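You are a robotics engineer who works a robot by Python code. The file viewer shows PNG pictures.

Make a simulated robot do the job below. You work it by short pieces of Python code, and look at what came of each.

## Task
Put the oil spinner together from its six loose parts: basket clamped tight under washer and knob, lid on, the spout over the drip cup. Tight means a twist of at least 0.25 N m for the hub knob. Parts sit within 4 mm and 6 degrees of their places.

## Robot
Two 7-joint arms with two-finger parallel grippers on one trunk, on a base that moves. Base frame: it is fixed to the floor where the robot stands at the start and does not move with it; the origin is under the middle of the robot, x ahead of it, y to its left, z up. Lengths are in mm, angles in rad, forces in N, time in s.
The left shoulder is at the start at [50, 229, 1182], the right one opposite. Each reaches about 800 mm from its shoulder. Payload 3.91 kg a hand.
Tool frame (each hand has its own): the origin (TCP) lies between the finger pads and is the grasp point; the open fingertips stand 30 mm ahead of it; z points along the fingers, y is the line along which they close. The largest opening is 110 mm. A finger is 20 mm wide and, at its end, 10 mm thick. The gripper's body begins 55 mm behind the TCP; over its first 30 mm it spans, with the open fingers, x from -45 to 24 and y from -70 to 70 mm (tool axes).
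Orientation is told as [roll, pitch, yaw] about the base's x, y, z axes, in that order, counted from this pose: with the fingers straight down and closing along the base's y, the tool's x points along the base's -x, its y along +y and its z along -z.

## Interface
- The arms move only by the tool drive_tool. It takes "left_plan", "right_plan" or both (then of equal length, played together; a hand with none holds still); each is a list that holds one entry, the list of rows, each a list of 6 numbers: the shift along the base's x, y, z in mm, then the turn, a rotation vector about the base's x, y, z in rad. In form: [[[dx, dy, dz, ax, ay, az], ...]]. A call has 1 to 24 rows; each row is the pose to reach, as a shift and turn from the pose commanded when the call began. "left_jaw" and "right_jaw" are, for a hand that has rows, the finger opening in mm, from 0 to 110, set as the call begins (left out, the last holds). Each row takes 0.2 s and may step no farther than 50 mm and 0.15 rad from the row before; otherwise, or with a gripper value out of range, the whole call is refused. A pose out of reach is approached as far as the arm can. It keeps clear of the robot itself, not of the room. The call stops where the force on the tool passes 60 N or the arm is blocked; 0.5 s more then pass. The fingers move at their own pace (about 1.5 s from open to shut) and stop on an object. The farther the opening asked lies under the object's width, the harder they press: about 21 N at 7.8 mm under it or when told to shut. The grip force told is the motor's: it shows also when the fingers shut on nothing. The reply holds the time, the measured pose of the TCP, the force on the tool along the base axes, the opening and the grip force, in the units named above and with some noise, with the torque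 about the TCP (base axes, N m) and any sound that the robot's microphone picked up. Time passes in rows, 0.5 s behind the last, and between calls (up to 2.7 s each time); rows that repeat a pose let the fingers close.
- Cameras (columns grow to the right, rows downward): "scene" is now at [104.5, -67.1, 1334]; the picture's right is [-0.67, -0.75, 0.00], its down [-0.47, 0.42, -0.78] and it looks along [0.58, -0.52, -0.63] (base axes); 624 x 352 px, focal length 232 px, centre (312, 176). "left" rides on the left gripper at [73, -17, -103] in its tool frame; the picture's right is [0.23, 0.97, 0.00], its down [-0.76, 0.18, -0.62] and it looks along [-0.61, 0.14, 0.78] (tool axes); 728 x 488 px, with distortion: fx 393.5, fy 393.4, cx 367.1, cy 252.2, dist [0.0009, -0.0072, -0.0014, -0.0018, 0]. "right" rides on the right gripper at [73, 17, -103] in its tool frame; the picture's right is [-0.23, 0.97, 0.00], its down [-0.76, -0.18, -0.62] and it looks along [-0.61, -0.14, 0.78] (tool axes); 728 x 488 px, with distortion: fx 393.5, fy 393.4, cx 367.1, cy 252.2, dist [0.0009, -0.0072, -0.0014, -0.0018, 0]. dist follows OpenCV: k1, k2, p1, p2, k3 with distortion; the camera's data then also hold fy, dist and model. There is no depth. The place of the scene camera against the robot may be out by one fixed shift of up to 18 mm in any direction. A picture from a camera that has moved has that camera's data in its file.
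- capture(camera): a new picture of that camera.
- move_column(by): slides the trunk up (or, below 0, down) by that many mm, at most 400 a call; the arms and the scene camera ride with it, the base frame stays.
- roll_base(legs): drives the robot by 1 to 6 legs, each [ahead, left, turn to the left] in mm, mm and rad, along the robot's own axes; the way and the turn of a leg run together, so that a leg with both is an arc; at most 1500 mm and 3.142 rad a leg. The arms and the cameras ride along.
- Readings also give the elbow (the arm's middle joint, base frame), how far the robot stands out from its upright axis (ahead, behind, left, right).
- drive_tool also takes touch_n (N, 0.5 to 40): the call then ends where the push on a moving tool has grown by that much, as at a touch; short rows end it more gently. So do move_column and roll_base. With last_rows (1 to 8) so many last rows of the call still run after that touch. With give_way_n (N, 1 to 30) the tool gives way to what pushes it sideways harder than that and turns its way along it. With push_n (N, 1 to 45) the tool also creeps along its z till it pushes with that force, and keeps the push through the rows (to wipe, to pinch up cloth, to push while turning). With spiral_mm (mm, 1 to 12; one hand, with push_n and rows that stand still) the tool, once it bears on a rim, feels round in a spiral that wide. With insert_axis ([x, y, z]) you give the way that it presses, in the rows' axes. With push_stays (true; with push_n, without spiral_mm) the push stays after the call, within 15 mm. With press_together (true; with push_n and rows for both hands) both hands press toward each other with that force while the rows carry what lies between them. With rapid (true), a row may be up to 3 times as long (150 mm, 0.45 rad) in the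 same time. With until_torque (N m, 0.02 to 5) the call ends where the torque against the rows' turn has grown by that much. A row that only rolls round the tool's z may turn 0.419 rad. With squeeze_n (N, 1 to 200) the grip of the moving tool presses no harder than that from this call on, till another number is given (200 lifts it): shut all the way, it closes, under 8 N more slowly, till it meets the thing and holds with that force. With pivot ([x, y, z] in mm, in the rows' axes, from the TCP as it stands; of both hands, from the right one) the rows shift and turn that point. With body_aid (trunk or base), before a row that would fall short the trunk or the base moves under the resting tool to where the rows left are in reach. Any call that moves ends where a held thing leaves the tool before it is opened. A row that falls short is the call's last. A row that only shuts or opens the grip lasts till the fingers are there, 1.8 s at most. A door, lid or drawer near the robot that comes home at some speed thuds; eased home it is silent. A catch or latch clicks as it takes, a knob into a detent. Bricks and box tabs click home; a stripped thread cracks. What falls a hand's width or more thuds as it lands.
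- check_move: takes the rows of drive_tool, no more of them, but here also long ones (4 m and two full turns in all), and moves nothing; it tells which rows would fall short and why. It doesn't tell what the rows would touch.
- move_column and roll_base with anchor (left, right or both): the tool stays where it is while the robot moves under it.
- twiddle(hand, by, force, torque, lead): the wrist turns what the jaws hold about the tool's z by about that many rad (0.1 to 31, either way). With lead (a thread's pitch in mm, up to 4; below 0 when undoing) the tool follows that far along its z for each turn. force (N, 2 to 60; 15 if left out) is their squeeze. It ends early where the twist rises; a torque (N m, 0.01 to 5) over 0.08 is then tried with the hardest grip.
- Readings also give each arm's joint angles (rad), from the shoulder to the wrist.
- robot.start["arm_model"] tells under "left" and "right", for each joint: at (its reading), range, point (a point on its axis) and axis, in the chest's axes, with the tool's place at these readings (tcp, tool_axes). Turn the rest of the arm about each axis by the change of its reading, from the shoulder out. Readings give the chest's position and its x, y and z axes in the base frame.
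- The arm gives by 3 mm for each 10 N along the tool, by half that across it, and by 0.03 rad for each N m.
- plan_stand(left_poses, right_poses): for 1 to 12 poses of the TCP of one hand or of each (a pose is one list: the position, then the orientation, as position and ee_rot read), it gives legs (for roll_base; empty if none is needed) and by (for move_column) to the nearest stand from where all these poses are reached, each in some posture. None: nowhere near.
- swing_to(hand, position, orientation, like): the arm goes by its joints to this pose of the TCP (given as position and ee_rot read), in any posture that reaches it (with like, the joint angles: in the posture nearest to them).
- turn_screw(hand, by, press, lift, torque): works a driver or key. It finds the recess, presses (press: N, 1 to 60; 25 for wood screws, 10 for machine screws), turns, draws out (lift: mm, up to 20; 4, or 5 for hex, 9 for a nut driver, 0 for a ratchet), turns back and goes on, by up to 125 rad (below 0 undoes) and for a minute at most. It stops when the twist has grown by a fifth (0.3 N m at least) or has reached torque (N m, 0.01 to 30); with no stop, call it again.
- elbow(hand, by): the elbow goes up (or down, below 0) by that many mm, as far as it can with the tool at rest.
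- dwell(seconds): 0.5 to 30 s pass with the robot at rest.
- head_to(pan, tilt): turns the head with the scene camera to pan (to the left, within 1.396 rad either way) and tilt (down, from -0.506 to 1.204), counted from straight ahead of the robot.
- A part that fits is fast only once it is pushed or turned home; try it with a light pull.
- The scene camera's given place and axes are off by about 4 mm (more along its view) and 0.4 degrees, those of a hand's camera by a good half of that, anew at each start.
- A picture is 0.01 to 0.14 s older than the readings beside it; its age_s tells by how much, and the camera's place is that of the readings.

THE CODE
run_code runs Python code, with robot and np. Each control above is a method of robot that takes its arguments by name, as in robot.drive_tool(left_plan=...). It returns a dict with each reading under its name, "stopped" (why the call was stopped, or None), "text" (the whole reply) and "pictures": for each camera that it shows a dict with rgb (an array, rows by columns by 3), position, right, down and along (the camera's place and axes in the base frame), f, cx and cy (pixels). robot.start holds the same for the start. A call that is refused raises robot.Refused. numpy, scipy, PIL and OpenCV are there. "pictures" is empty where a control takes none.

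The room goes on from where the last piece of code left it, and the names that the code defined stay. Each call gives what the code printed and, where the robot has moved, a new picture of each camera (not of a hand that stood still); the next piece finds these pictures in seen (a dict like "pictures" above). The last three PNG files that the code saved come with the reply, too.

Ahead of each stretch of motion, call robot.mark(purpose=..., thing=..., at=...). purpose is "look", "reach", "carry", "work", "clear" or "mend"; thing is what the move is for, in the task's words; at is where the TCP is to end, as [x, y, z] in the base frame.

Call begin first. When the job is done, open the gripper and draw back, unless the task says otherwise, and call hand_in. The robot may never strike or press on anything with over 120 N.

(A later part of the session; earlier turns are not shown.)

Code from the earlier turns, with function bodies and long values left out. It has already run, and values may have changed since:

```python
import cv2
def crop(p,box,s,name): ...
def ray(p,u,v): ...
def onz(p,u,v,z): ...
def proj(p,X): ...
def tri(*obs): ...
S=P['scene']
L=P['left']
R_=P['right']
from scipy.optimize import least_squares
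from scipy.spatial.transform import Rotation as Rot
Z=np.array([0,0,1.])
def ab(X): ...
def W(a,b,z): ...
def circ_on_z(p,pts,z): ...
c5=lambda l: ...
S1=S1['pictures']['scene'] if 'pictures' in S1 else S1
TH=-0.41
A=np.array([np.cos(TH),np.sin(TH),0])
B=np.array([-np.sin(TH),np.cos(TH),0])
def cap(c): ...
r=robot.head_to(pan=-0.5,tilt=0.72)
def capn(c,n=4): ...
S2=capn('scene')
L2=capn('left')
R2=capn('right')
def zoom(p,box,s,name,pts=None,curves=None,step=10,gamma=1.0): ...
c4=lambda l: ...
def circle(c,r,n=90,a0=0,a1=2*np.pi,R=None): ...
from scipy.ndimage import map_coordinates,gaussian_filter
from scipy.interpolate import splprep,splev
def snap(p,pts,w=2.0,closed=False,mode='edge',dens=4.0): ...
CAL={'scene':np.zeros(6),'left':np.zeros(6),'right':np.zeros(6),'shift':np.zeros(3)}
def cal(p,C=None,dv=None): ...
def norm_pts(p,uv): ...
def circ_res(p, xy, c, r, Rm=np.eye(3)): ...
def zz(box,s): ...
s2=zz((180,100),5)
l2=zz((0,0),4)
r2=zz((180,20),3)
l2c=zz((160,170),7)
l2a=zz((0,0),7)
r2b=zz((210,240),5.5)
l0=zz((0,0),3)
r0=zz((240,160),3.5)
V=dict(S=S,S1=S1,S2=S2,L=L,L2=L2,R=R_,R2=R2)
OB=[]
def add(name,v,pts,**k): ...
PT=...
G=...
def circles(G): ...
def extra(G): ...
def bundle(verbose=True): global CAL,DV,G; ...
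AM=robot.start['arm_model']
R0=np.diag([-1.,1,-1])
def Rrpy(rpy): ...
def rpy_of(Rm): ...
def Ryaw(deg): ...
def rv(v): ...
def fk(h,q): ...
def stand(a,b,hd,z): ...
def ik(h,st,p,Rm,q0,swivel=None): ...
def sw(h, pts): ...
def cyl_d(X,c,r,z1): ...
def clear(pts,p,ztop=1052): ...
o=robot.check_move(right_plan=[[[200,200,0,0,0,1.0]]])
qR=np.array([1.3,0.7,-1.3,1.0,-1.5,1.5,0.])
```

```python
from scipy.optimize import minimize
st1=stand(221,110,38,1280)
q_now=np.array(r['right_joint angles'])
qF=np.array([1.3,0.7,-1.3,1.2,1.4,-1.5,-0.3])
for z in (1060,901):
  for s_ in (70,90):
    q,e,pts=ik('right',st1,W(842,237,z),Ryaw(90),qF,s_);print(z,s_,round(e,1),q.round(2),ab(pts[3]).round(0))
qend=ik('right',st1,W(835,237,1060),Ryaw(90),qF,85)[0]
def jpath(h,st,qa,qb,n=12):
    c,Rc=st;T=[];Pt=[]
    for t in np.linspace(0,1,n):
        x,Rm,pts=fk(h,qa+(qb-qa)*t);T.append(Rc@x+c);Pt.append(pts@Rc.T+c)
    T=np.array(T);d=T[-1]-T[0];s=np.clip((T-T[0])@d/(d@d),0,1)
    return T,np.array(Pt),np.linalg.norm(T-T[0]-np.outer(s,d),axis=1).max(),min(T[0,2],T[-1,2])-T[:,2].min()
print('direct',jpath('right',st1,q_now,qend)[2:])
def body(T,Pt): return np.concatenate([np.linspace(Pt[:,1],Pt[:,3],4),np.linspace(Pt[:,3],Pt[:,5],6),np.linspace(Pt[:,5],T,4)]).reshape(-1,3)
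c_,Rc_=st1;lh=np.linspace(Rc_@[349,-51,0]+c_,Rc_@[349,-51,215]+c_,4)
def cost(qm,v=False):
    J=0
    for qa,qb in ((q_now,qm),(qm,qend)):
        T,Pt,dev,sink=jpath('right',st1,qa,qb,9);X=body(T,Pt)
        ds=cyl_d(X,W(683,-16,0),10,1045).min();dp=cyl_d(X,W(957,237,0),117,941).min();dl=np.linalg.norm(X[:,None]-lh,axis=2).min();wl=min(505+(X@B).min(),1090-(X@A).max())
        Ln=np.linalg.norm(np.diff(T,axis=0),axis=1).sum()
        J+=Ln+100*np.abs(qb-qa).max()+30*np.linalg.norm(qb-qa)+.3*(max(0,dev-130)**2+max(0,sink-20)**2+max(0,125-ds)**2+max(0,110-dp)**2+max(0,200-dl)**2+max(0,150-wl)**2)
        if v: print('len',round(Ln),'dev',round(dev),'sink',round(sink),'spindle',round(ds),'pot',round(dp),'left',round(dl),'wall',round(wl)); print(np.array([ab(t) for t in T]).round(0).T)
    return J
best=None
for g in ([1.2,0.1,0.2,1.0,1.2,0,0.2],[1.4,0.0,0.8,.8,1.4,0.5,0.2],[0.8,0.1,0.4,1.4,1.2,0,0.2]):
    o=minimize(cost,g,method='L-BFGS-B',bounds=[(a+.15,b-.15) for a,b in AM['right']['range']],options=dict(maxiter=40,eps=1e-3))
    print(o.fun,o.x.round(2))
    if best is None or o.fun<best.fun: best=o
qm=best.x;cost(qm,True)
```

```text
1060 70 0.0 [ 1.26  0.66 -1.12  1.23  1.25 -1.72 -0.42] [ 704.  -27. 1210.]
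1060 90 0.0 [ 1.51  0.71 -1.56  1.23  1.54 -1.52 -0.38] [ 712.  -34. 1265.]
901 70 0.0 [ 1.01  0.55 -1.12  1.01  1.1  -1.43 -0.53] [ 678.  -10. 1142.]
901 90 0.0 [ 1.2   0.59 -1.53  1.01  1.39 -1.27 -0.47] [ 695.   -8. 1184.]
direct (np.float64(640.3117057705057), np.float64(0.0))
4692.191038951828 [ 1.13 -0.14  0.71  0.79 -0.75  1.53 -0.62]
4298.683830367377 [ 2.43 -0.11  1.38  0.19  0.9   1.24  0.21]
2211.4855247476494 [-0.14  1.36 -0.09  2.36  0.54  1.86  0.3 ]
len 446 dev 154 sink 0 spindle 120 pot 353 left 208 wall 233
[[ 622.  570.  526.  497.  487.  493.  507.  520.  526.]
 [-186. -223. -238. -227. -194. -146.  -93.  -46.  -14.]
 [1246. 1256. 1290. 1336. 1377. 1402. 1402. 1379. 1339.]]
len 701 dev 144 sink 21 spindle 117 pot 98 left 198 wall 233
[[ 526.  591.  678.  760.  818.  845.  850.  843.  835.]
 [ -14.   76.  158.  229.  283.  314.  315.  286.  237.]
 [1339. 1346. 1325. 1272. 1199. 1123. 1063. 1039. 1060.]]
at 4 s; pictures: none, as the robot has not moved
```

```python
import time
def rodb(ax,th):
    K=np.array([[0,-ax[2],ax[1]],[ax[2],0,-ax[0]],[-ax[1],ax[0],0]])
    return np.eye(3)+np.sin(th)[:,None,None]*K+(1-np.cos(th))[:,None,None]*(K@K)
def fkb(h,Q):
    m=AM[h];N=len(Q);Rm=np.tile(np.eye(3),(N,1,1));t=np.zeros((N,3));pts=[]
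    for i in range(7):
        p=np.array(m['point'][i]);ax=np.array(m['axis'][i]);ax=ax/np.linalg.norm(ax)
        pts.append(Rm@p+t);Ri=rodb(ax,Q[:,i]-m['at'][i]);t=t+np.einsum('nij,nj->ni',Rm,p-Ri@p);Rm=Rm@Ri
    return Rm@np.array(m['tcp'])+t,Rm@R0,np.stack(pts,1)
def segcost(QA,QB,st,n=9):
    N=len(QA);c,Rc=st
    Q=(QA[:,None]+(QB-QA)[:,None]*np.linspace(0,1,n)[None,:,None]).reshape(-1,7)
    T,Rm,Pt=fkb('right',Q)
    Xl=np.concatenate([np.linspace(Pt[:,3],Pt[:,5],6),np.linspace(Pt[:,5],T,3)[1:]])  # k,N*n,3
    red=lambda d:d.reshape(-1,N,n).min((0,2))
    dch=red(cyl_d(Xl.reshape(-1,3),[0,0],150,260))
    X=Xl.reshape(-1,3)@Rc.T+c;T=(T@Rc.T+c).reshape(N,n,3)
    d=T[:,-1]-T[:,0];s=np.clip(np.einsum('nki,ni->nk',T-T[:,:1],d)/(d*d).sum(1)[:,None],0,1)
    dev=np.linalg.norm(T-T[:,:1]-s[...,None]*d[:,None],axis=2).max(1);sink=np.minimum(T[:,0,2],T[:,-1,2])-T[:,:,2].min(1)
    ds=red(cyl_d(X,W(683,-16,0),10,1045));dp=red(cyl_d(X,W(957,237,0),117,941));dl=red(np.linalg.norm(X[:,None]-lh,axis=2).min(1));wl=red(np.minimum(505+X@B,1090-X@A))
    Ln=np.linalg.norm(np.diff(T,axis=1),axis=2).sum(1);m=lambda v:np.maximum(0,v)**2
    J=Ln+60*np.abs(QB-QA).max(1)+40*np.linalg.norm(QB-QA,axis=1)+.3*(m(dev-160)+m(sink-20)+m(125-ds)+m(110-dp)+m(200-dl)+m(150-wl)+m(110-dch))
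    return J,np.stack([Ln,dev,sink,ds,dp,dl,wl,dch],1)
rg=np.array(AM['right']['range']);rng=np.random.default_rng(0);sol=[]
t0=time.time()
for nm,g in (('flip',qF),('same',qR)):
  qend=ik('right',st1,W(835,237,1060),Ryaw(90),g+(0 if nm=='flip' else np.eye(7)[6]*2.5),85)[0]
  for rep in range(4):
    Qm=rng.uniform(rg[:,0]+.15,rg[:,1]-.15,(3000,7))
    for it in range(22):
        J1,I1=segcost(np.tile(q_now,(len(Qm),1)),Qm,st1);J2,I2=segcost(Qm,np.tile(qend,(len(Qm),1)),st1)
        o=np.argsort(J1+J2);E=Qm[o[:25]];b=(J1[o[0]]+J2[o[0]],E[0],I1[o[0]],I2[o[0]],qend,nm)
        Qm=np.clip(np.vstack([E,np.repeat(E,16,0)+rng.normal(0,.45*.87**it,(400,7))]),rg[:,0]+.15,rg[:,1]-.15)
    sol.append(b);print(nm,round(b[0]),b[1].round(2),b[2].round(0),b[3].round(0))
print(time.time()-t0)
```

```text
flip 1755 [ 0.11  1.27 -0.31  2.36  0.89  1.86  0.26] [451. 160.   0. 132. 360. 208. 251. 232.] [706. 162.  14. 122. 106. 208. 251. 232.]
flip 1757 [ 0.11  1.29 -0.29  2.32  0.79  1.86  0.55] [455. 162.   0. 133. 355. 208. 250. 224.] [703. 161.  14. 124. 106. 211. 248. 224.]
flip 1756 [ 0.14  1.28 -0.33  2.36  0.89  1.86  0.57] [453. 161.   0. 136. 362. 208. 252. 230.] [707. 163.  13. 125. 107. 206. 252. 230.]
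flip 1756 [ 0.13  1.29 -0.33  2.35  0.85  1.86  0.67] [455. 162.   0. 135. 360. 208. 251. 226.] [704. 161.  14. 124. 106. 204. 251. 226.]
same 1373 [ 0.51  0.96  0.25  1.71 -0.09  1.86  1.76] [471. 162.   0. 125. 355. 208. 263. 264.] [500. 100.   0. 148. 119. 198. 240. 294.]
same 1374 [ 0.54  1.45  0.    2.36 -0.22  1.86  1.74] [480. 162.   0. 189. 398. 208. 246. 123.] [495.  40.   0. 187. 119. 198. 246. 135.]
same 1373 [ 0.48  0.97  0.28  1.71 -0.1   1.86  1.72] [468. 161.   0. 123. 354. 208. 264. 265.] [500.  99.   0. 146. 119. 200. 239. 295.]
same 1372 [ 0.47  0.97  0.27  1.73 -0.11  1.86  1.74] [470. 162.   0. 124. 354. 208. 267. 261.] [496.  98.   0. 146. 119. 199. 241. 291.]
6.3638269901275635
at 4 s; pictures: none, as the robot has not moved
```

```python
def rotlen(QA,QB,n=9):
    N=len(QA);Q=(QA[:,None]+(QB-QA)[:,None]*np.linspace(0,1,n)[None,:,None]).reshape(-1,7)
    Rm=fkb('right',Q)[1].reshape(N,n,3,3)
    tr=np.einsum('nkij,nkij->nk',Rm[:,1:],Rm[:,:-1])
    return np.arccos(np.clip((tr-1)/2,-1,1)).sum(1),np.degrees(np.arccos(np.clip(-Rm[:,:,2,2],-1,1))).max(1)
def plan(st,qend,nv,init=None):
    Qm=rng.uniform(rg[:,0]+.15,rg[:,1]-.15,(2000,nv,7)) if init is None else np.array(init)+rng.normal(0,.3,(1500,nv,7))
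    for it in range(30):
        N=len(Qm);ch=[np.tile(q_now,(N,1))]+[Qm[:,i] for i in range(nv)]+[np.tile(qend,(N,1))];J=0;I=[]
        for a,b in zip(ch[:-1],ch[1:]):
            j,i=segcost(a,b,st);rl,tl=rotlen(a,b);J=J+j+150*rl;I.append(np.c_[i,np.degrees(rl),tl])
        o=np.argsort(J);E=Qm[o[:25]];b=(J[o[0]],E[0],[i[o[0]] for i in I])
        Qm=np.clip(np.vstack([E,np.repeat(E,16,0)+rng.normal(0,.35*.9**it,(400,nv,7))]),rg[:,0]+.15,rg[:,1]-.15)
    return b
SOL={}
for b0 in (110,220):
    st=stand(221,b0,45,1280);c_,Rc_=st;lh=np.linspace(Rc_@[349,200,0]+c_,Rc_@[349,200,215]+c_,4)
    qend,e,pts=ik('right',st,W(835,237,1080),Ryaw(90),qF,75);print('b0',b0,qend.round(2),ab(pts[3]).round(0))
    for nv,init in ((1,[[1.2,.1,.5,1.6,1.3,.3,.2]]),(2,[[1.6,0,1.1,1.8,1.3,1.3,.4],[1.2,.2,-.3,1.6,1.3,-.2,0]])):
        b=plan(st,qend,nv,init);SOL[b0,nv]=(b,qend,st);print(nv,round(b[0]));print(b[1].round(2));print(np.array(b[2]).round(0))
        print([ab(st[1]@fk('right',q)[0]+st[0]).round(0) for q in [q_now,*b[1]]])
```

```text
b0 110 [ 1.27  0.9  -1.15  1.42  1.36 -1.73 -0.32] [ 724.  -39. 1227.]
1 2952
[[ 1.14 -0.25  0.66  0.9  -0.3   1.35  0.5 ]]
[[656. 171.   0. 230. 291. 381. 231. 220. 171. 156.]
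 [751. 166.   0. 174. 139. 381. 148. 220. 201. 158.]]
[array([ 655., -135., 1246.]), array([ 859.,  300., 1403.])]
2 2593
[[ 1.28 -0.25  0.46  1.78  0.94  0.95  0.64]
 [ 0.76  1.34 -0.06  1.55  2.28 -0.65 -0.08]]
[[405.  90.   0. 230. 376. 367. 286. 231. 113. 103.]
 [324. 119.   0. 122. 293. 367. 179. 231. 149. 158.]
 [437.  54.   0. 183. 139. 572. 183. 374. 112. 104.]]
[array([ 655., -135., 1246.]), array([ 804.,   21., 1512.]), array([ 906.,  141., 1476.])]
b0 220 [ 0.98  1.2  -0.85  1.66  1.38 -1.75 -0.41] [ 699.  -26. 1220.]
1 2723
[[ 0.78 -0.25  0.51  1.33 -0.1   1.1   0.52]]
[[593. 162.   0. 202. 250. 408. 241. 168. 175. 155.]
 [673. 162.   0. 141. 139. 421. 162. 168. 196. 155.]]
[array([ 655.,  -25., 1246.]), array([ 849.,  346., 1334.])]
2 2512
[[ 0.47 -0.25  0.78  2.32  1.26  0.47  0.73]
 [ 0.8   0.62  0.49  1.5   1.48 -1.55  0.04]]
[[259.  83.   0. 202. 311. 423. 312. 111. 139. 120.]
 [407.  90.   0. 125. 247. 474. 186. 111. 143. 143.]
 [322.  75.   0. 125. 139. 593. 189. 331.  97.  86.]]
[array([ 655.,  -25., 1246.]), array([ 778.,   23., 1315.]), array([ 901.,  291., 1331.])]
at 4 s; pictures: none, as the robot has not moved
```

```python
LAST={}
def upd(r):
    LAST.update({k:v for k,v in r.items() if k!='pictures'}); return r
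upd(r)
def cur_stand():
    return np.array(LAST['chest position']),np.array(LAST['chest axes']).T
def pose(h): return np.array(LAST[h+'_position'],float),Rrpy(LAST[h+'_ee_rot'])
def show(r=None,hs=('right',)):
    if r is not None:
        upd(r)
        known=('clock','left_','right_','trunk','robot x','stands','chest','head pan')
        for ln in r['text'].split('\n'):
            if not ln.startswith(known): print('  >',ln)
        if r['stopped']: print('STOPPED',r['stopped'])
    x,y,hd=LAST['robot x, y, heading']
    print('t',LAST['clock'],'stand',ab([x,y,LAST['chest position'][2]]).round(0),round(np.degrees(hd-TH),1))
    for h in hs:
        p,Rm=pose(h);q=np.array(LAST[h+'_joint angles'])
        print(h,ab(p).round(1),'rpy',(np.degrees(LAST[h+'_ee_rot'])-[0,0,np.degrees(TH)]).round(1),'F',ab(LAST[h+'_force']).round(1),'T',ab(LAST[h+'_wrist_torque']).round(2),'w',LAST[h+'_grip_width'],'g',LAST[h+'_gripper_force'])
        print('   q',q.round(2),'elbow',ab(LAST[h+'_elbow']).round(0),'sw',round(sw(h,fk(h,q)[2])))
def leg_to(a,b,hd):
    x,y,h=LAST['robot x, y, heading'];th=TH+np.radians(hd)-h;d=W(a,b,0)-[x,y,0]
    d=rv([0,0,-(h+th/2)])@d/np.sinc(th/2/np.pi)
    return [float(d[0]),float(d[1]),float(th)]
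_capn=capn
def capn(c,n=4):
    p=_capn(c,n);p['heading']=LAST['robot x, y, heading'][2]
    if c!='scene': p['tool']=pose(c)
    return p
robot.mark(purpose='reach',thing='drum with the spout',at=W(842,237,901).tolist())
show(robot.move_column(by=95))
lg=leg_to(218,170,45);print(lg)
show(robot.roll_base(legs=[lg]),('left','right'))
show(robot.head_to(pan=-0.85,tilt=0.72),())
S3=capn('scene');R3=capn('right');L3=capn('left')
```

```text
t 5.8 stand [ 220.   94. 1276.] 23.1
right [ 529.8 -294.3 1241.5] rpy [ 0.   0.  23.1] F [ 0.1 -0.1  0.3] T [-0.01 -0.06 -0.03] w 110.0 g 0.1
   q [1.96 0.03 1.14 2.22 1.02 1.64 0.78] elbow [ 623.  -11. 1399.] sw -100
[40.728621729506656, 64.27076853411442, 0.3823981633974483]
t 7.7 stand [ 216.  172. 1277.] 45.0
left [ 499.   382.8 1300.6] rpy [-0.1  0.  45. ] F [-0.1  0.4  0.2] T [ 0.01 -0.01  0.03] w 110.0 g 0.1
   q [ 1.97  0.09 -1.32  1.56 -1.16  1.84 -1.56] elbow [ 286.  573. 1404.] sw 95
right [ 649.1  -73.7 1241.5] rpy [-0.1 -0.1 44.9] F [-0.7  0.3 -0.3] T [-0.03  0.01 -0.04] w 110.0 g 0.1
   q [1.96 0.03 1.14 2.22 1.02 1.64 0.78] elbow [ 636.  224. 1402.] sw -101
t 8.9 stand [ 216.  172. 1277.] 45.1
at 9 s; pictures: scene, right, left
```

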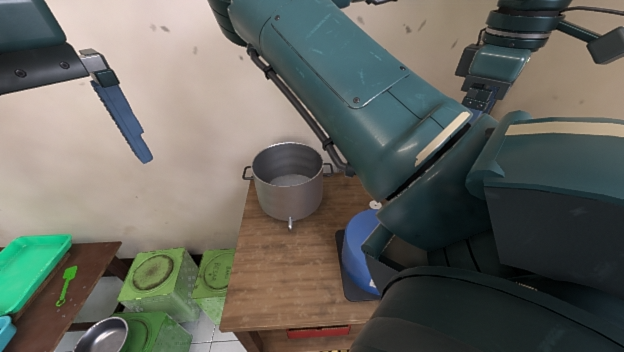

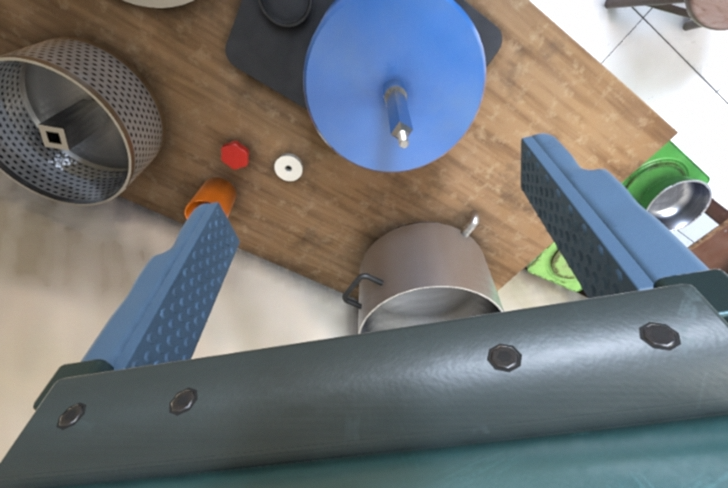

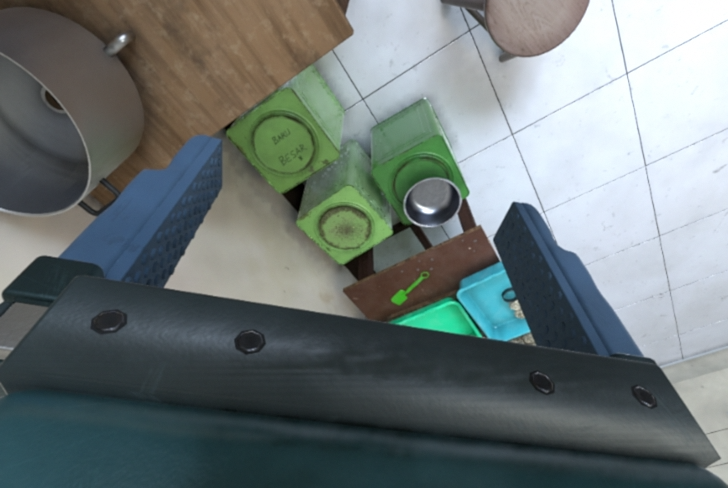

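```python
V.update(S3=S3,R3=R3,L3=L3)
def curves(): return [circle(*c[:2],n=60,R=(c[2] if len(c)>2 else None)) for c in circles(G).values()]
zoom(cal(L3),(0,0,180,230),6,'a.png',curves=curves(),gamma=.8)
zoom(cal(R3),(270,0,520,340),4.5,'b.png',curves=curves())
zoom(cal(R3),(0,20,260,230),6,'c.png',curves=curves())
```

```text
at 9 s; pictures: a.png, b.png, c.png
```

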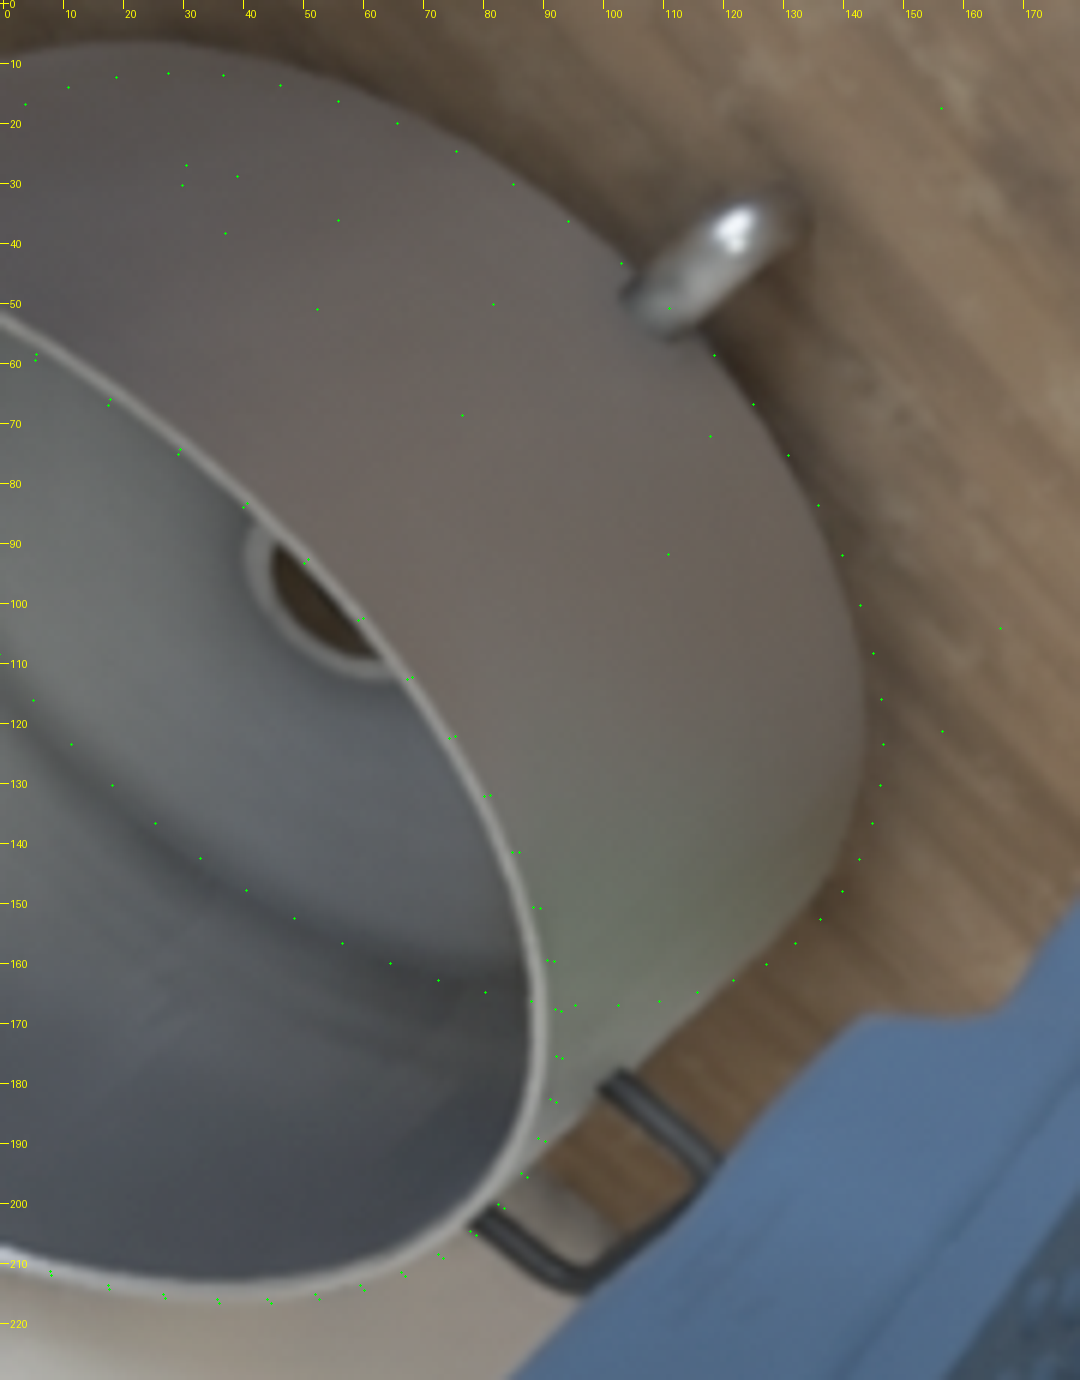

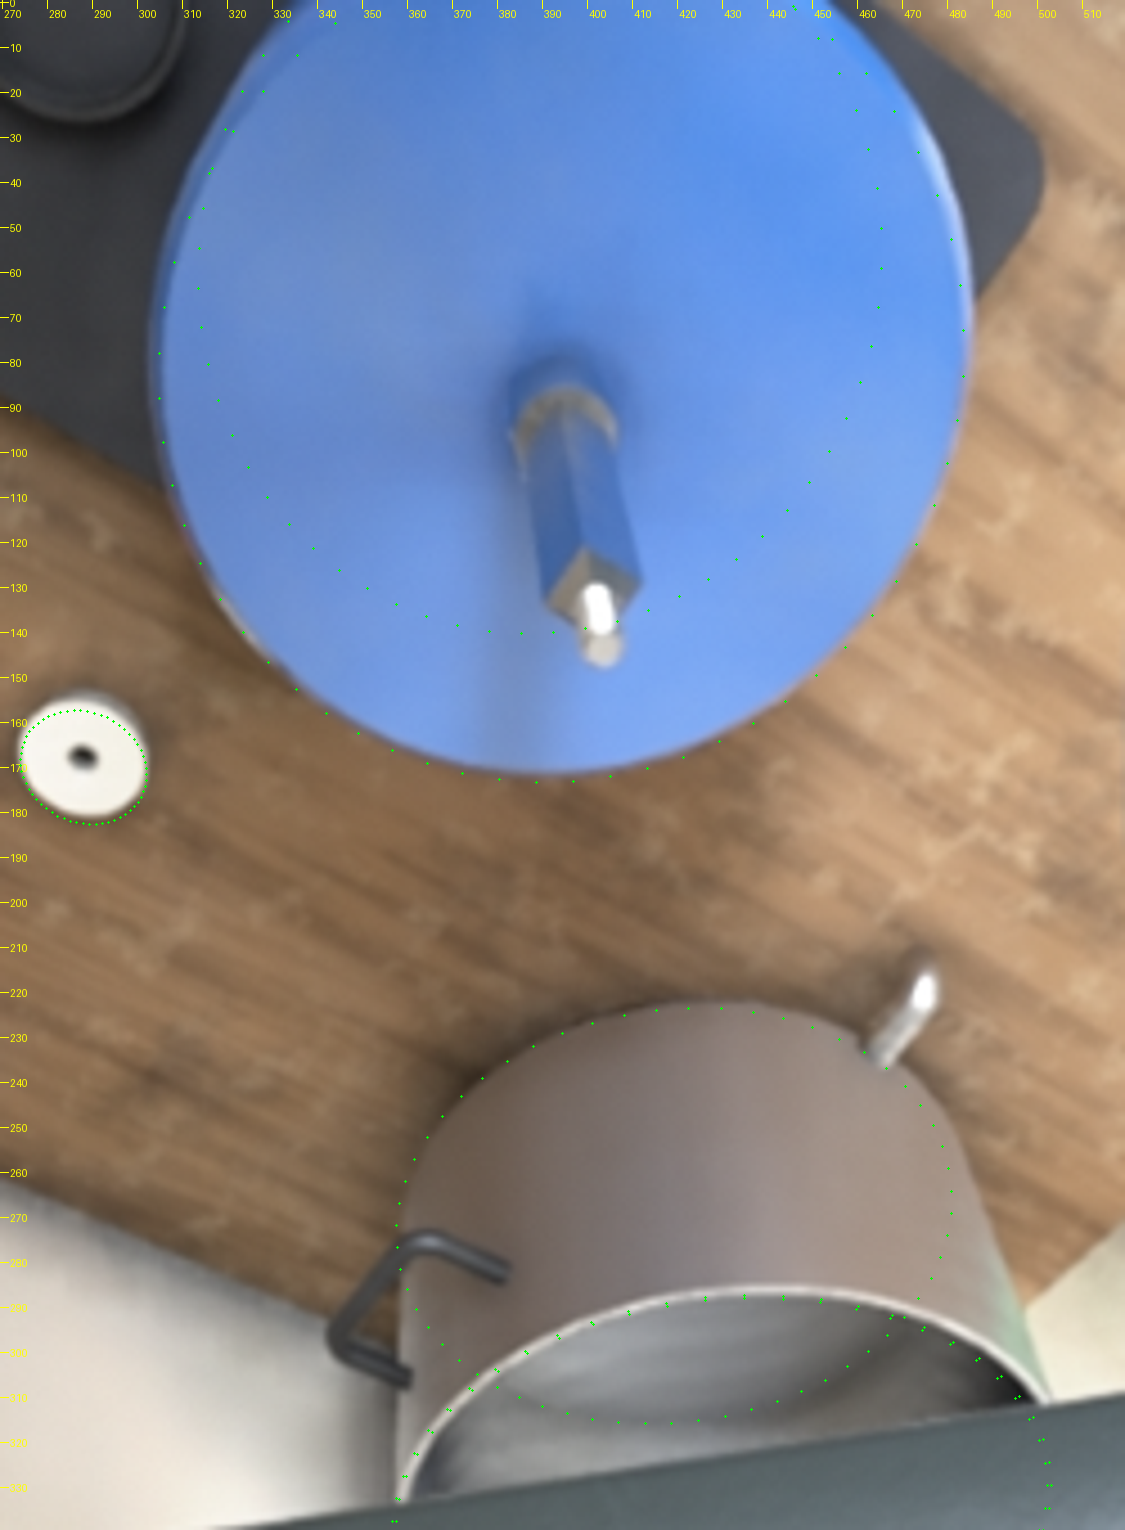

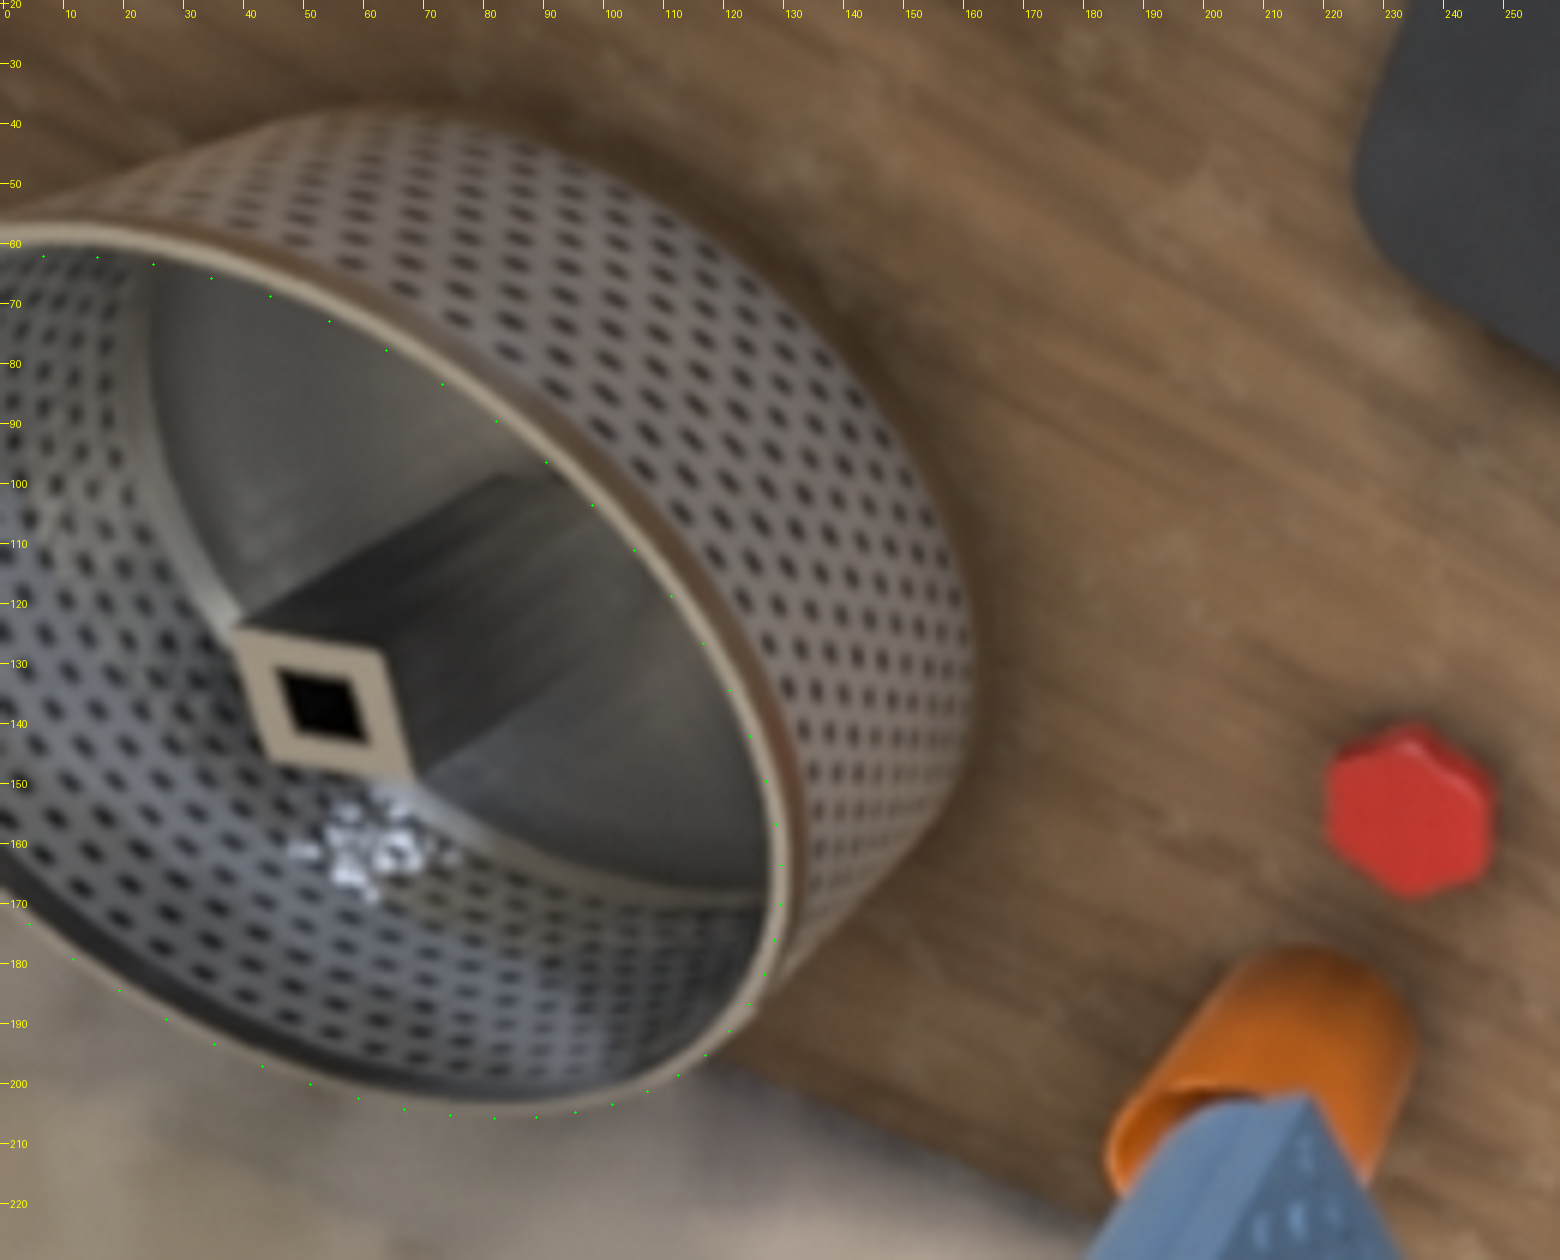

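```python
l3=zz((0,0),6);r3=zz((270,0),4.5);r3c=zz((0,20),6)
add('potrim','L3',l3([(10,325),(150,425),(300,555),(420,695),(500,840),(540,1000),(530,1125),(480,1208),(380,1270),(220,1292),(20,1260)]),mode='ridge')
add('potbot','L3',l3([(10,55),(140,41),(300,68),(450,135),(600,245)]))
add('potbot','L3',l3([(720,365),(790,470),(845,595),(866,720),(850,830)]))
add('pothole','L3',l3([(274,555),(276,590),(300,625),(335,648),(372,657)]),w=1.5,dens=2)
add('potrim','R3',r3([(405,1490),(440,1420),(530,1350),(650,1302),(770,1289),(900,1305),(1000,1355),(1035,1385)]),mode='ridge')
add('potbot','R3',r3([(420,1150),(480,1080),(580,1026),(700,1002),(790,1008),(845,1026)]))
add('basetop','R3',r3([(290,12),(210,125),(160,260),(149,380),(180,540),(280,675),(420,755),(550,773),(700,742),(850,640),(945,480),(973,310),(945,160),(850,15)]))
add('washer','R3',r3([(20,755),(40,711),(82,697),(130,716),(148,760),(130,803),(88,818),(42,800)]),closed=True,w=1.2)
add('baskrim','R3',r3c([(10,236),(150,238),(320,295),(500,410),(660,570),(760,750),(783,880),(750,1005),(660,1075),(500,1106),(330,1080),(150,1000),(10,905)]),mode='ridge')
PT+=[('knob','R3',r3c([(1410,820)])[0])]
# square corners: index k at angle phi+45+90k
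PT+=[('sq0','R3',r3([(586,546)])[0]),('sq1','R3',r3([(543,602)])[0]),('sq3','R3',r3([(644,582)])[0]),
     ('sq0','L2',l2a([(116,190)])[0]),('sq3','L2',l2a([(278,289)])[0]),('sq2','L2',l2a([(254,415)])[0]),
     ('tip','R3',r3([(603,650)])[0]),('tip','S2',s2([(886,352)])[0]),('tip','S',c5([(720,177)])[0])]
hubo=r3c([(229,624),(383,653),(419,783),(270,759)]);hubi=r3c([(275,666),(352,679),(371,745),(294,733)])
for i,u in enumerate(hubo): print('hub',i,ab(onz(cal(R3),*u,878)))
for n,v,u in PT:
    if n.startswith('sq'): print(n,v,ab(onz(cal(V[v]),*u,1003)))
zoom(cal(S3),(230,130,390,240),8,'a.png',curves=curves())
```

```text
hub 0 [ 941.438 -353.593  878.   ]
hub 1 [ 931.678 -326.639  878.   ]
hub 2 [ 958.211 -316.836  878.   ]
hub 3 [ 968.784 -343.797  878.   ]
sq0 R3 [ 676.361  -21.533 1003.   ]
sq1 R3 [ 690.048  -22.353 1003.   ]
sq3 R3 [ 676.179   -7.778 1003.   ]
sq0 L2 [ 680.092  -27.137 1003.   ]
sq3 L2 [ 680.439  -12.412 1003.   ]
sq2 L2 [ 694.951  -12.386 1003.   ]
at 9 s; pictures: a.png
```

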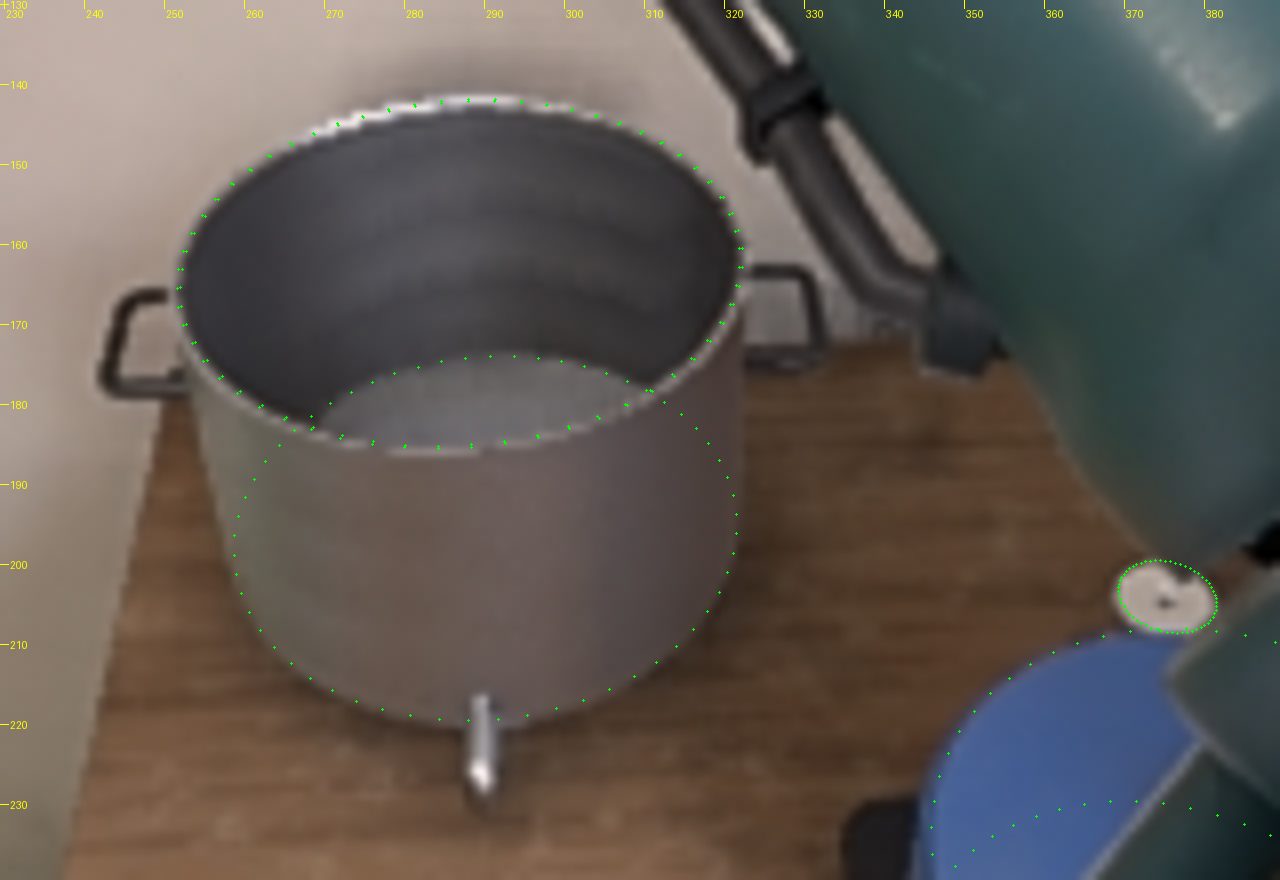

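```python
s3=zz((230,130),8)
add('potrim','S3',s3([(190,345),(240,400),(330,440),(440,452),(560,435),(670,390),(730,320)]),mode='ridge',w=1.2)
add('potrimI','S3',s3([(183,280),(215,205),(300,143),(400,113),(500,107),(620,127),(700,172),(738,235)]),w=1.2)
add('basetop','S3',s3([(925,870),(932,770),(975,695),(1050,650),(1130,632)]),w=1.5)
PT+=[('washer','S3',s3([(1166,602)])[0])]
PT+=[('ho%d'%i,'R3',u) for i,u in zip((0,3,2,1),hubo)]+[('hi%d'%i,'R3',u) for i,u in zip((0,3,2,1),hubi)]
PT+=[('hubc','S2',s2([(1240,243)])[0]),('hubc','S',c5([(1118,132)])[0]),('hubc','S1',(1048/2.5-.5,41.5/2.5-.5))]
G.update(sq=np.array([1010,14,0.,1040]),hub=np.array([880,28,15,20.]),pothole=np.array([15.]))
_c0=circles
def circles(G):
    d=_c0(G);p=G['pot'];d['pothole']=(W(p[0],p[1],p[2]+4),G['pothole'][0]);return d
def point(g,n):
    if n[:2] in('sq','ho','hi'):
        k=int(n[2])
        if n[:2]=='sq': c=g['base'];z,s,ph=g['sq'][:3]
        else: c=g['bask'];z=g['hub'][0];s=g['hub'][1 if n[1]=='o' else 2];ph=g['hub'][3]
        t=np.radians(ph+225+90*k);return W(c[0]+s/2**.5*np.cos(t),c[1]+s/2**.5*np.sin(t),z)
    if n=='tip': return W(*g['base'][:2],g['sq'][3])
    if n=='hubc': return W(*g['bask'][:2],g['hub'][0])
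    return W(*g[n][:3])
def bundle(verbose=True,sv=(.7,1.0),only=None):
    global G,CAL,DV
    gk=list(G);ck=list(CAL);vk=sorted({o[1] for o in OB}|{o[1] for o in PT})
    x0=np.concatenate([np.array(G[k],float) for k in gk]+[CAL[k] for k in ck]+[DV.get(k,np.zeros(6)) for k in vk])
    def un(x):
        i=0;g={};c={};d={}
        for k in gk: g[k]=x[i:i+len(G[k])];i+=len(G[k])
        for k in ck: c[k]=x[i:i+len(CAL[k])];i+=len(CAL[k])
        for k in vk: d[k]=x[i:i+6];i+=6
        return g,c,d
    def f(x,rep=False):
        g,c,d=un(x);cc=circles(g);vs={k:cal(V[k],c,d[k]) for k in vk};R=[]
        for n,v,xy,_ in OB:
            e=circ_res(vs[v],xy,*cc[n]); R.append(e/(0.8 if n.endswith('bot') else 0.4)*np.sqrt(min(1,6/len(e))))
            if rep and np.sqrt((e**2).mean())>0.6: print(n,v,len(e),e.mean().round(2),e.std().round(2))
        for n,v,uv in PT:
            e=proj(vs[v],point(g,n))[0]-uv; R.append(e/0.8)
            if rep and np.abs(e).max()>1: print(n,v,e)
        R+= [c['scene']/[2.5,2.5,4,4,4,4],c['left']/[1.4,1.4,2.3,2.5,2.5,2.5],c['right']/[1.4,1.4,2.3,2.5,2.5,2.5],c['shift']/8,extra(g)]
        R+=[d[k]/np.repeat(sv,3) for k in vk]
        return np.concatenate(R)
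    r=least_squares(f,x0,loss='soft_l1',f_scale=2,x_scale='jac',max_nfev=25)
    G,CAL,DV=un(r.x); f(r.x,verbose)
    sd=un(np.sqrt(np.diag(np.linalg.pinv(r.jac.T@r.jac))))
    if verbose:
        for k in (only or G): print(k,G[k].round(1),'+-',sd[0][k].round(1))
        for k in CAL: print(k,CAL[k].round(1),'+-',sd[1][k].round(1))
        print('cost',round(r.cost,1),{k:float(np.abs(v).max().round(1)) for k,v in DV.items()})
t0=time.time();bundle();print(time.time()-t0)
cv=lambda k:cal(V[k],None,DV.get(k))
print('spout root',[ab(x) if i==0 else x for i,x in enumerate(tri((cv('S3'),*s3([(481,702)])[0]),(cv('L3'),*l3([(662,303)])[0]),(cv('R3'),*r3([(877,1050)])[0]),(cv('L2'),*l2c([(903,280)])[0])))])
print('spout bend',[ab(x) if i==0 else x for i,x in enumerate(tri((cv('S3'),*s3([(482,780)])[0]),(cv('L3'),*l3([(748,225)])[0]),(cv('R3'),*r3([(922,985)])[0]),(cv('L2'),*l2c([(970,165)])[0])))])
```

```text
potbot S2 7 -0.65 0.79
basetop R2 14 -0.44 0.85
basebot S2 16 -0.04 1.4
basebot L 16 0.03 0.78
pothole L3 12 -0.02 0.65
basetop R3 36 0.48 0.74
basetop S3 10 0.26 0.57
ringc R [0.647 1.176]
sq0 R3 [-0.262 -1.238]
tip R3 [ 0.007 -1.272]
pot [951.4 234.5 791.4 946.1 116.3] +- [2.3 1.6 2.7 2.3 0.4]
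base [682.6 -17.2 789.9 894.2  98.4  99.4] +- [1.6 1.3 2.6 2.2 0.3 0.6]
lid [ 673.4 -348.   792.6  118.3] +- [1.8 1.6 2.4 0.4]
washer [886.5 -67.3 790.1  21.3] +- [2.1 1.5 2.4 0.2]
bask [ 950.1 -333.6  888.8   92. ] +- [2.3 1.8 2.4 0.3]
lidknob [ 673.3 -348.   828.2   18.9] +- [1.8 1.6 2.4 0.2]
knob [ 904.1 -143.2  801.5] +- [2.8 1.7 3.1]
ringc [ 682.  -165.1  793.9] +- [2.1 1.5 2.8]
sq [1012.5   14.1   -0.8 1037.3] +- [2.1 0.3 1.5 2.4]
hub [879.8  28.5  14.4  20. ] +- [2.4 0.7 0.7 1.2]
pothole [24.9] +- [0.7]
scene [  0.8  -0.8   9.1   1.3 -10.5  -1.1] +- [2.2 2.3 3.6 1.9 2.  1.5]
left [-2.2  0.7 -3.4 -2.8  0.1  1.2] +- [1.3 1.1 2.  1.4 1.8 1.6]
right [ 0.5 -0.4  3.  -0.4  1.7  2. ] +- [1.2 1.1 2.1 1.5 1.6 1.5]
shift [ 2.7 -4.  -8.8] +- [2.6 2.6 3.9]
cost 143.5 {'L': 1.0, 'L2': 0.6, 'L3': 2.2, 'R': 0.5, 'R2': 1.1, 'R3': 1.6, 'S': 0.5, 'S1': 0.3, 'S2': 0.8, 'S3': 0.5}
4.841148376464844
spout root [array([830.461, 233.48 , 805.6  ]), [3.6, 2.9, 0.8, 0.7]]
spout bend [array([802.534, 233.009, 796.   ]), [0.6, 0.6, 0.8, 0.8]]
at 9 s; pictures: none, as the robot has not moved
```

```python
from scipy.spatial.transform import Slerp,RotationSpline
from scipy.interpolate import PchipInterpolator,CubicSpline
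def path(h,wps,step=40,rstep=0.125,n=None,start=None):
    p0,R_0=start or pose(h)
    Ps=np.array([p0]+[w[0] for w in wps],float);Rs=[R_0]
    for w in wps: Rs.append(Rs[-1] if w[1] is None else w[1])
    Rs=Rot.from_matrix(Rs)
    d=np.maximum(np.linalg.norm(np.diff(Ps,axis=0),axis=1)/step,(Rs[1:]*Rs[:-1].inv()).magnitude()/rstep)+1e-6
    s=np.r_[0,np.cumsum(d)]
    if n is None: n=int(np.ceil(s[-1]+(1 if s[-1]>1.5 else 0)))
    w=np.ones(n)
    if n>2: w[0]=w[-1]=.5
    t=np.clip(np.cumsum(w)/w.sum()*s[-1],0,s[-1])
    Pp=PchipInterpolator(s,np.array([ab(p) for p in Ps]))(t)@np.array([A,B,Z]);Rr=Slerp(s,Rs)(t)
    return np.c_[Pp-p0,(Rr*Rs[0].inv()).as_rotvec()].tolist()
def tilt(az,t,yaw): return rv(np.cross(-Z,W(np.cos(np.radians(az)),np.sin(np.radians(az)),0))*np.radians(t))@Ryaw(yaw)
st=cur_stand();c_,Rc_=st;lh=np.linspace(Rc_@[330,170,0]+c_,Rc_@[330,170,215]+c_,4)
q_now=np.array(LAST['right_joint angles']);p_now,R_now=pose('right')
res=[]
for zend,send in ((1080,75),(1020,80),(1020,95)):
    qend,e,pts=ik('right',st,W(838,235,zend),Ryaw(90),qF,send)
    Qm=np.array([1.1,-0.1,1.0,1.1,1.5,.5,0])+rng.normal(0,.3,(1500,7))
    for it in range(30):
        N=len(Qm);J,I=segcost(Qm,np.tile(qend,(N,1)),st);rl,tl=rotlen(Qm,np.tile(qend,(N,1)))
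        T,Rm,Pt=fkb('right',Qm);T=T@Rc_.T+c_;Rm=Rc_@Rm
        r1=np.arccos(np.clip((np.einsum('nij,ij->n',Rm,R_now)-1)/2,-1,1))
        s_=np.array([sw('right',p) for p in Pt])
        J=J+150*(rl+r1)+np.linalg.norm(T-p_now,axis=1)+1e5*np.maximum(0,.3-Qm[:,5])**2+(s_+70)**2
        o=np.argsort(J);E=Qm[o[:25]];k=o[0];b=(J[k],E[0],I[k],rl[k],r1[k],tl[k],T[k],Rm[k],s_[k])
        Qm=np.clip(np.vstack([E,np.repeat(E,12,0)+rng.normal(0,.3*.9**it,(300,7))]),rg[:,0]+.15,rg[:,1]-.15)
    print(zend,qend.round(2),ab(pts[3]).round(0));print('  ',round(b[0]),b[1].round(2),b[2].round(0),np.degrees(b[3:5]).round(0),round(b[5]),ab(b[6]).round(0),ab(b[7][:,2]).round(2),round(b[8]))
    res.append((b,qend))
```

```text
1080 [ 1.16  1.07 -1.03  1.54  1.37 -1.74 -0.38] [ 709.  -32. 1222.]
   2623 [ 1.94 -0.25  1.05  0.97 -0.36  0.3  -1.59] [845. 158.   0. 178. 139. 340. 148. 221.] [182. 141.] 141 [ 923.  249. 1721.] [ 0.65 -0.29  0.7 ] -67
1020 [ 1.09  1.07 -1.11  1.52  1.35 -1.59 -0.39] [ 706.  -35. 1209.]
   3018 [ 1.95 -0.25  1.03  0.87 -0.13  0.3  -1.32] [891. 164.   0. 165.  79. 339. 142. 220.] [178. 143.] 141 [ 927.  288. 1721.] [ 0.7  -0.22  0.68] -65
1020 [ 1.47  1.11 -1.64  1.52  1.53 -1.41 -0.37] [ 713.  -34. 1259.]
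   3196 [ 1.9  -0.25  1.07  0.76 -0.77  0.3  -0.89] [1035.  137.    0.  212.   79.  341.  146.  226.] [167. 142.] 143 [ 929.  371. 1701.] [ 0.65 -0.    0.76] -65
at 9 s; pictures: none, as the robot has not moved
```

```python
lh=np.linspace(Rc_@[349,-51,0]+c_,Rc_@[349,-51,215]+c_,4)
SOL={}
for nm,g,inits in (('flip',qF,[[0.11,1.27,-.3,2.3,.9,1.8,.3],[0.3,0.9,.3,2.3,1.2,0,0.]]),('same',qR+np.eye(7)[6]*2.5,[[0.5,1.2,.1,2.0,-.1,1.86,1.7]])):
    qend,e,pts=ik('right',st,W(830,234,1050),Ryaw(90),g,90);print(nm,qend.round(2),ab(pts[3]).round(0))
    for init in inits:
        b=plan(st,qend,1,[init]);SOL[nm,len(SOL)]=(b,qend);print(round(b[0]),b[1].round(2));print(np.array(b[2]).round(0))
        for qa,qb in ((q_now,b[1][0]),(b[1][0],qend)):
            T,Pt,_,_=jpath('right',st,qa,qb,6);print('  T',[ab(t).round(0).tolist() for t in T]);print('  E',[ab(t).round(0).tolist() for t in Pt[:,3]])
```

```text
flip [ 1.43  1.13 -1.5   1.58  1.51 -1.52 -0.34] [ 711.  -42. 1258.]
2855 [[-0.09  1.58 -0.24  2.36  0.67  1.86 -0.51]]
[[509. 178.   0. 121. 312. 208. 345. 184. 156. 143.]
 [648. 166.   8. 162. 101. 194. 248. 184. 198. 143.]]
  T [[650.0, -72.0, 1242.0], [573.0, -140.0, 1277.0], [520.0, -133.0, 1359.0], [512.0, -57.0, 1421.0], [530.0, 41.0, 1416.0], [544.0, 108.0, 1349.0]]
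  E [[634.0, 226.0, 1401.0], [700.0, 165.0, 1283.0], [711.0, 66.0, 1191.0], [687.0, -45.0, 1160.0], [657.0, -130.0, 1196.0], [646.0, -160.0, 1272.0]]
  T [[544.0, 108.0, 1349.0], [624.0, 242.0, 1329.0], [739.0, 330.0, 1251.0], [820.0, 353.0, 1140.0], [843.0, 315.0, 1055.0], [830.0, 234.0, 1050.0]]
  E [[646.0, -160.0, 1272.0], [649.0, -155.0, 1246.0], [660.0, -136.0, 1226.0], [677.0, -108.0, 1219.0], [696.0, -74.0, 1229.0], [711.0, -42.0, 1258.0]]
2855 [[-0.09  1.57 -0.24  2.36  0.68  1.86 -0.51]]
[[508. 178.   0. 120. 312. 208. 345. 185. 156. 144.]
 [649. 167.   8. 162. 101. 194. 249. 185. 199. 144.]]
  T [[650.0, -72.0, 1242.0], [574.0, -140.0, 1277.0], [521.0, -133.0, 1359.0], [512.0, -58.0, 1421.0], [531.0, 40.0, 1417.0], [545.0, 108.0, 1351.0]]
  E [[634.0, 226.0, 1401.0], [700.0, 165.0, 1283.0], [711.0, 66.0, 1191.0], [687.0, -44.0, 1160.0], [657.0, -129.0, 1195.0], [646.0, -160.0, 1271.0]]
  T [[545.0, 108.0, 1351.0], [625.0, 242.0, 1331.0], [739.0, 330.0, 1252.0], [819.0, 354.0, 1141.0], [843.0, 316.0, 1055.0], [830.0, 234.0, 1050.0]]
  E [[646.0, -160.0, 1271.0], [649.0, -154.0, 1246.0], [660.0, -136.0, 1226.0], [678.0, -108.0, 1219.0], [696.0, -74.0, 1229.0], [711.0, -42.0, 1258.0]]
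same [ 1.44  1.13 -1.5   1.58 -1.63  1.52  2.8 ] [ 711.  -42. 1258.]
2187 [[ 0.83  1.35 -0.14  2.36 -0.26  1.86  1.56]]
[[478. 162.   0. 180. 357. 208. 367. 116. 196.  49.]
 [474.  79.   0. 203. 109. 199. 260. 131. 135.  48.]]
  T [[650.0, -72.0, 1242.0], [551.0, -118.0, 1276.0], [474.0, -94.0, 1333.0], [444.0, -19.0, 1370.0], [456.0, 63.0, 1355.0], [490.0, 106.0, 1290.0]]
  E [[634.0, 226.0, 1401.0], [690.0, 174.0, 1336.0], [718.0, 105.0, 1277.0], [721.0, 25.0, 1236.0], [703.0, -53.0, 1224.0], [674.0, -120.0, 1243.0]]
  T [[490.0, 106.0, 1290.0], [543.0, 169.0, 1267.0], [605.0, 222.0, 1224.0], [674.0, 255.0, 1165.0], [749.0, 260.0, 1101.0], [830.0, 234.0, 1050.0]]
  E [[674.0, -120.0, 1243.0], [683.0, -105.0, 1240.0], [691.0, -89.0, 1240.0], [699.0, -72.0, 1242.0], [706.0, -56.0, 1249.0], [711.0, -42.0, 1258.0]]
at 9 s; pictures: none, as the robot has not moved
```

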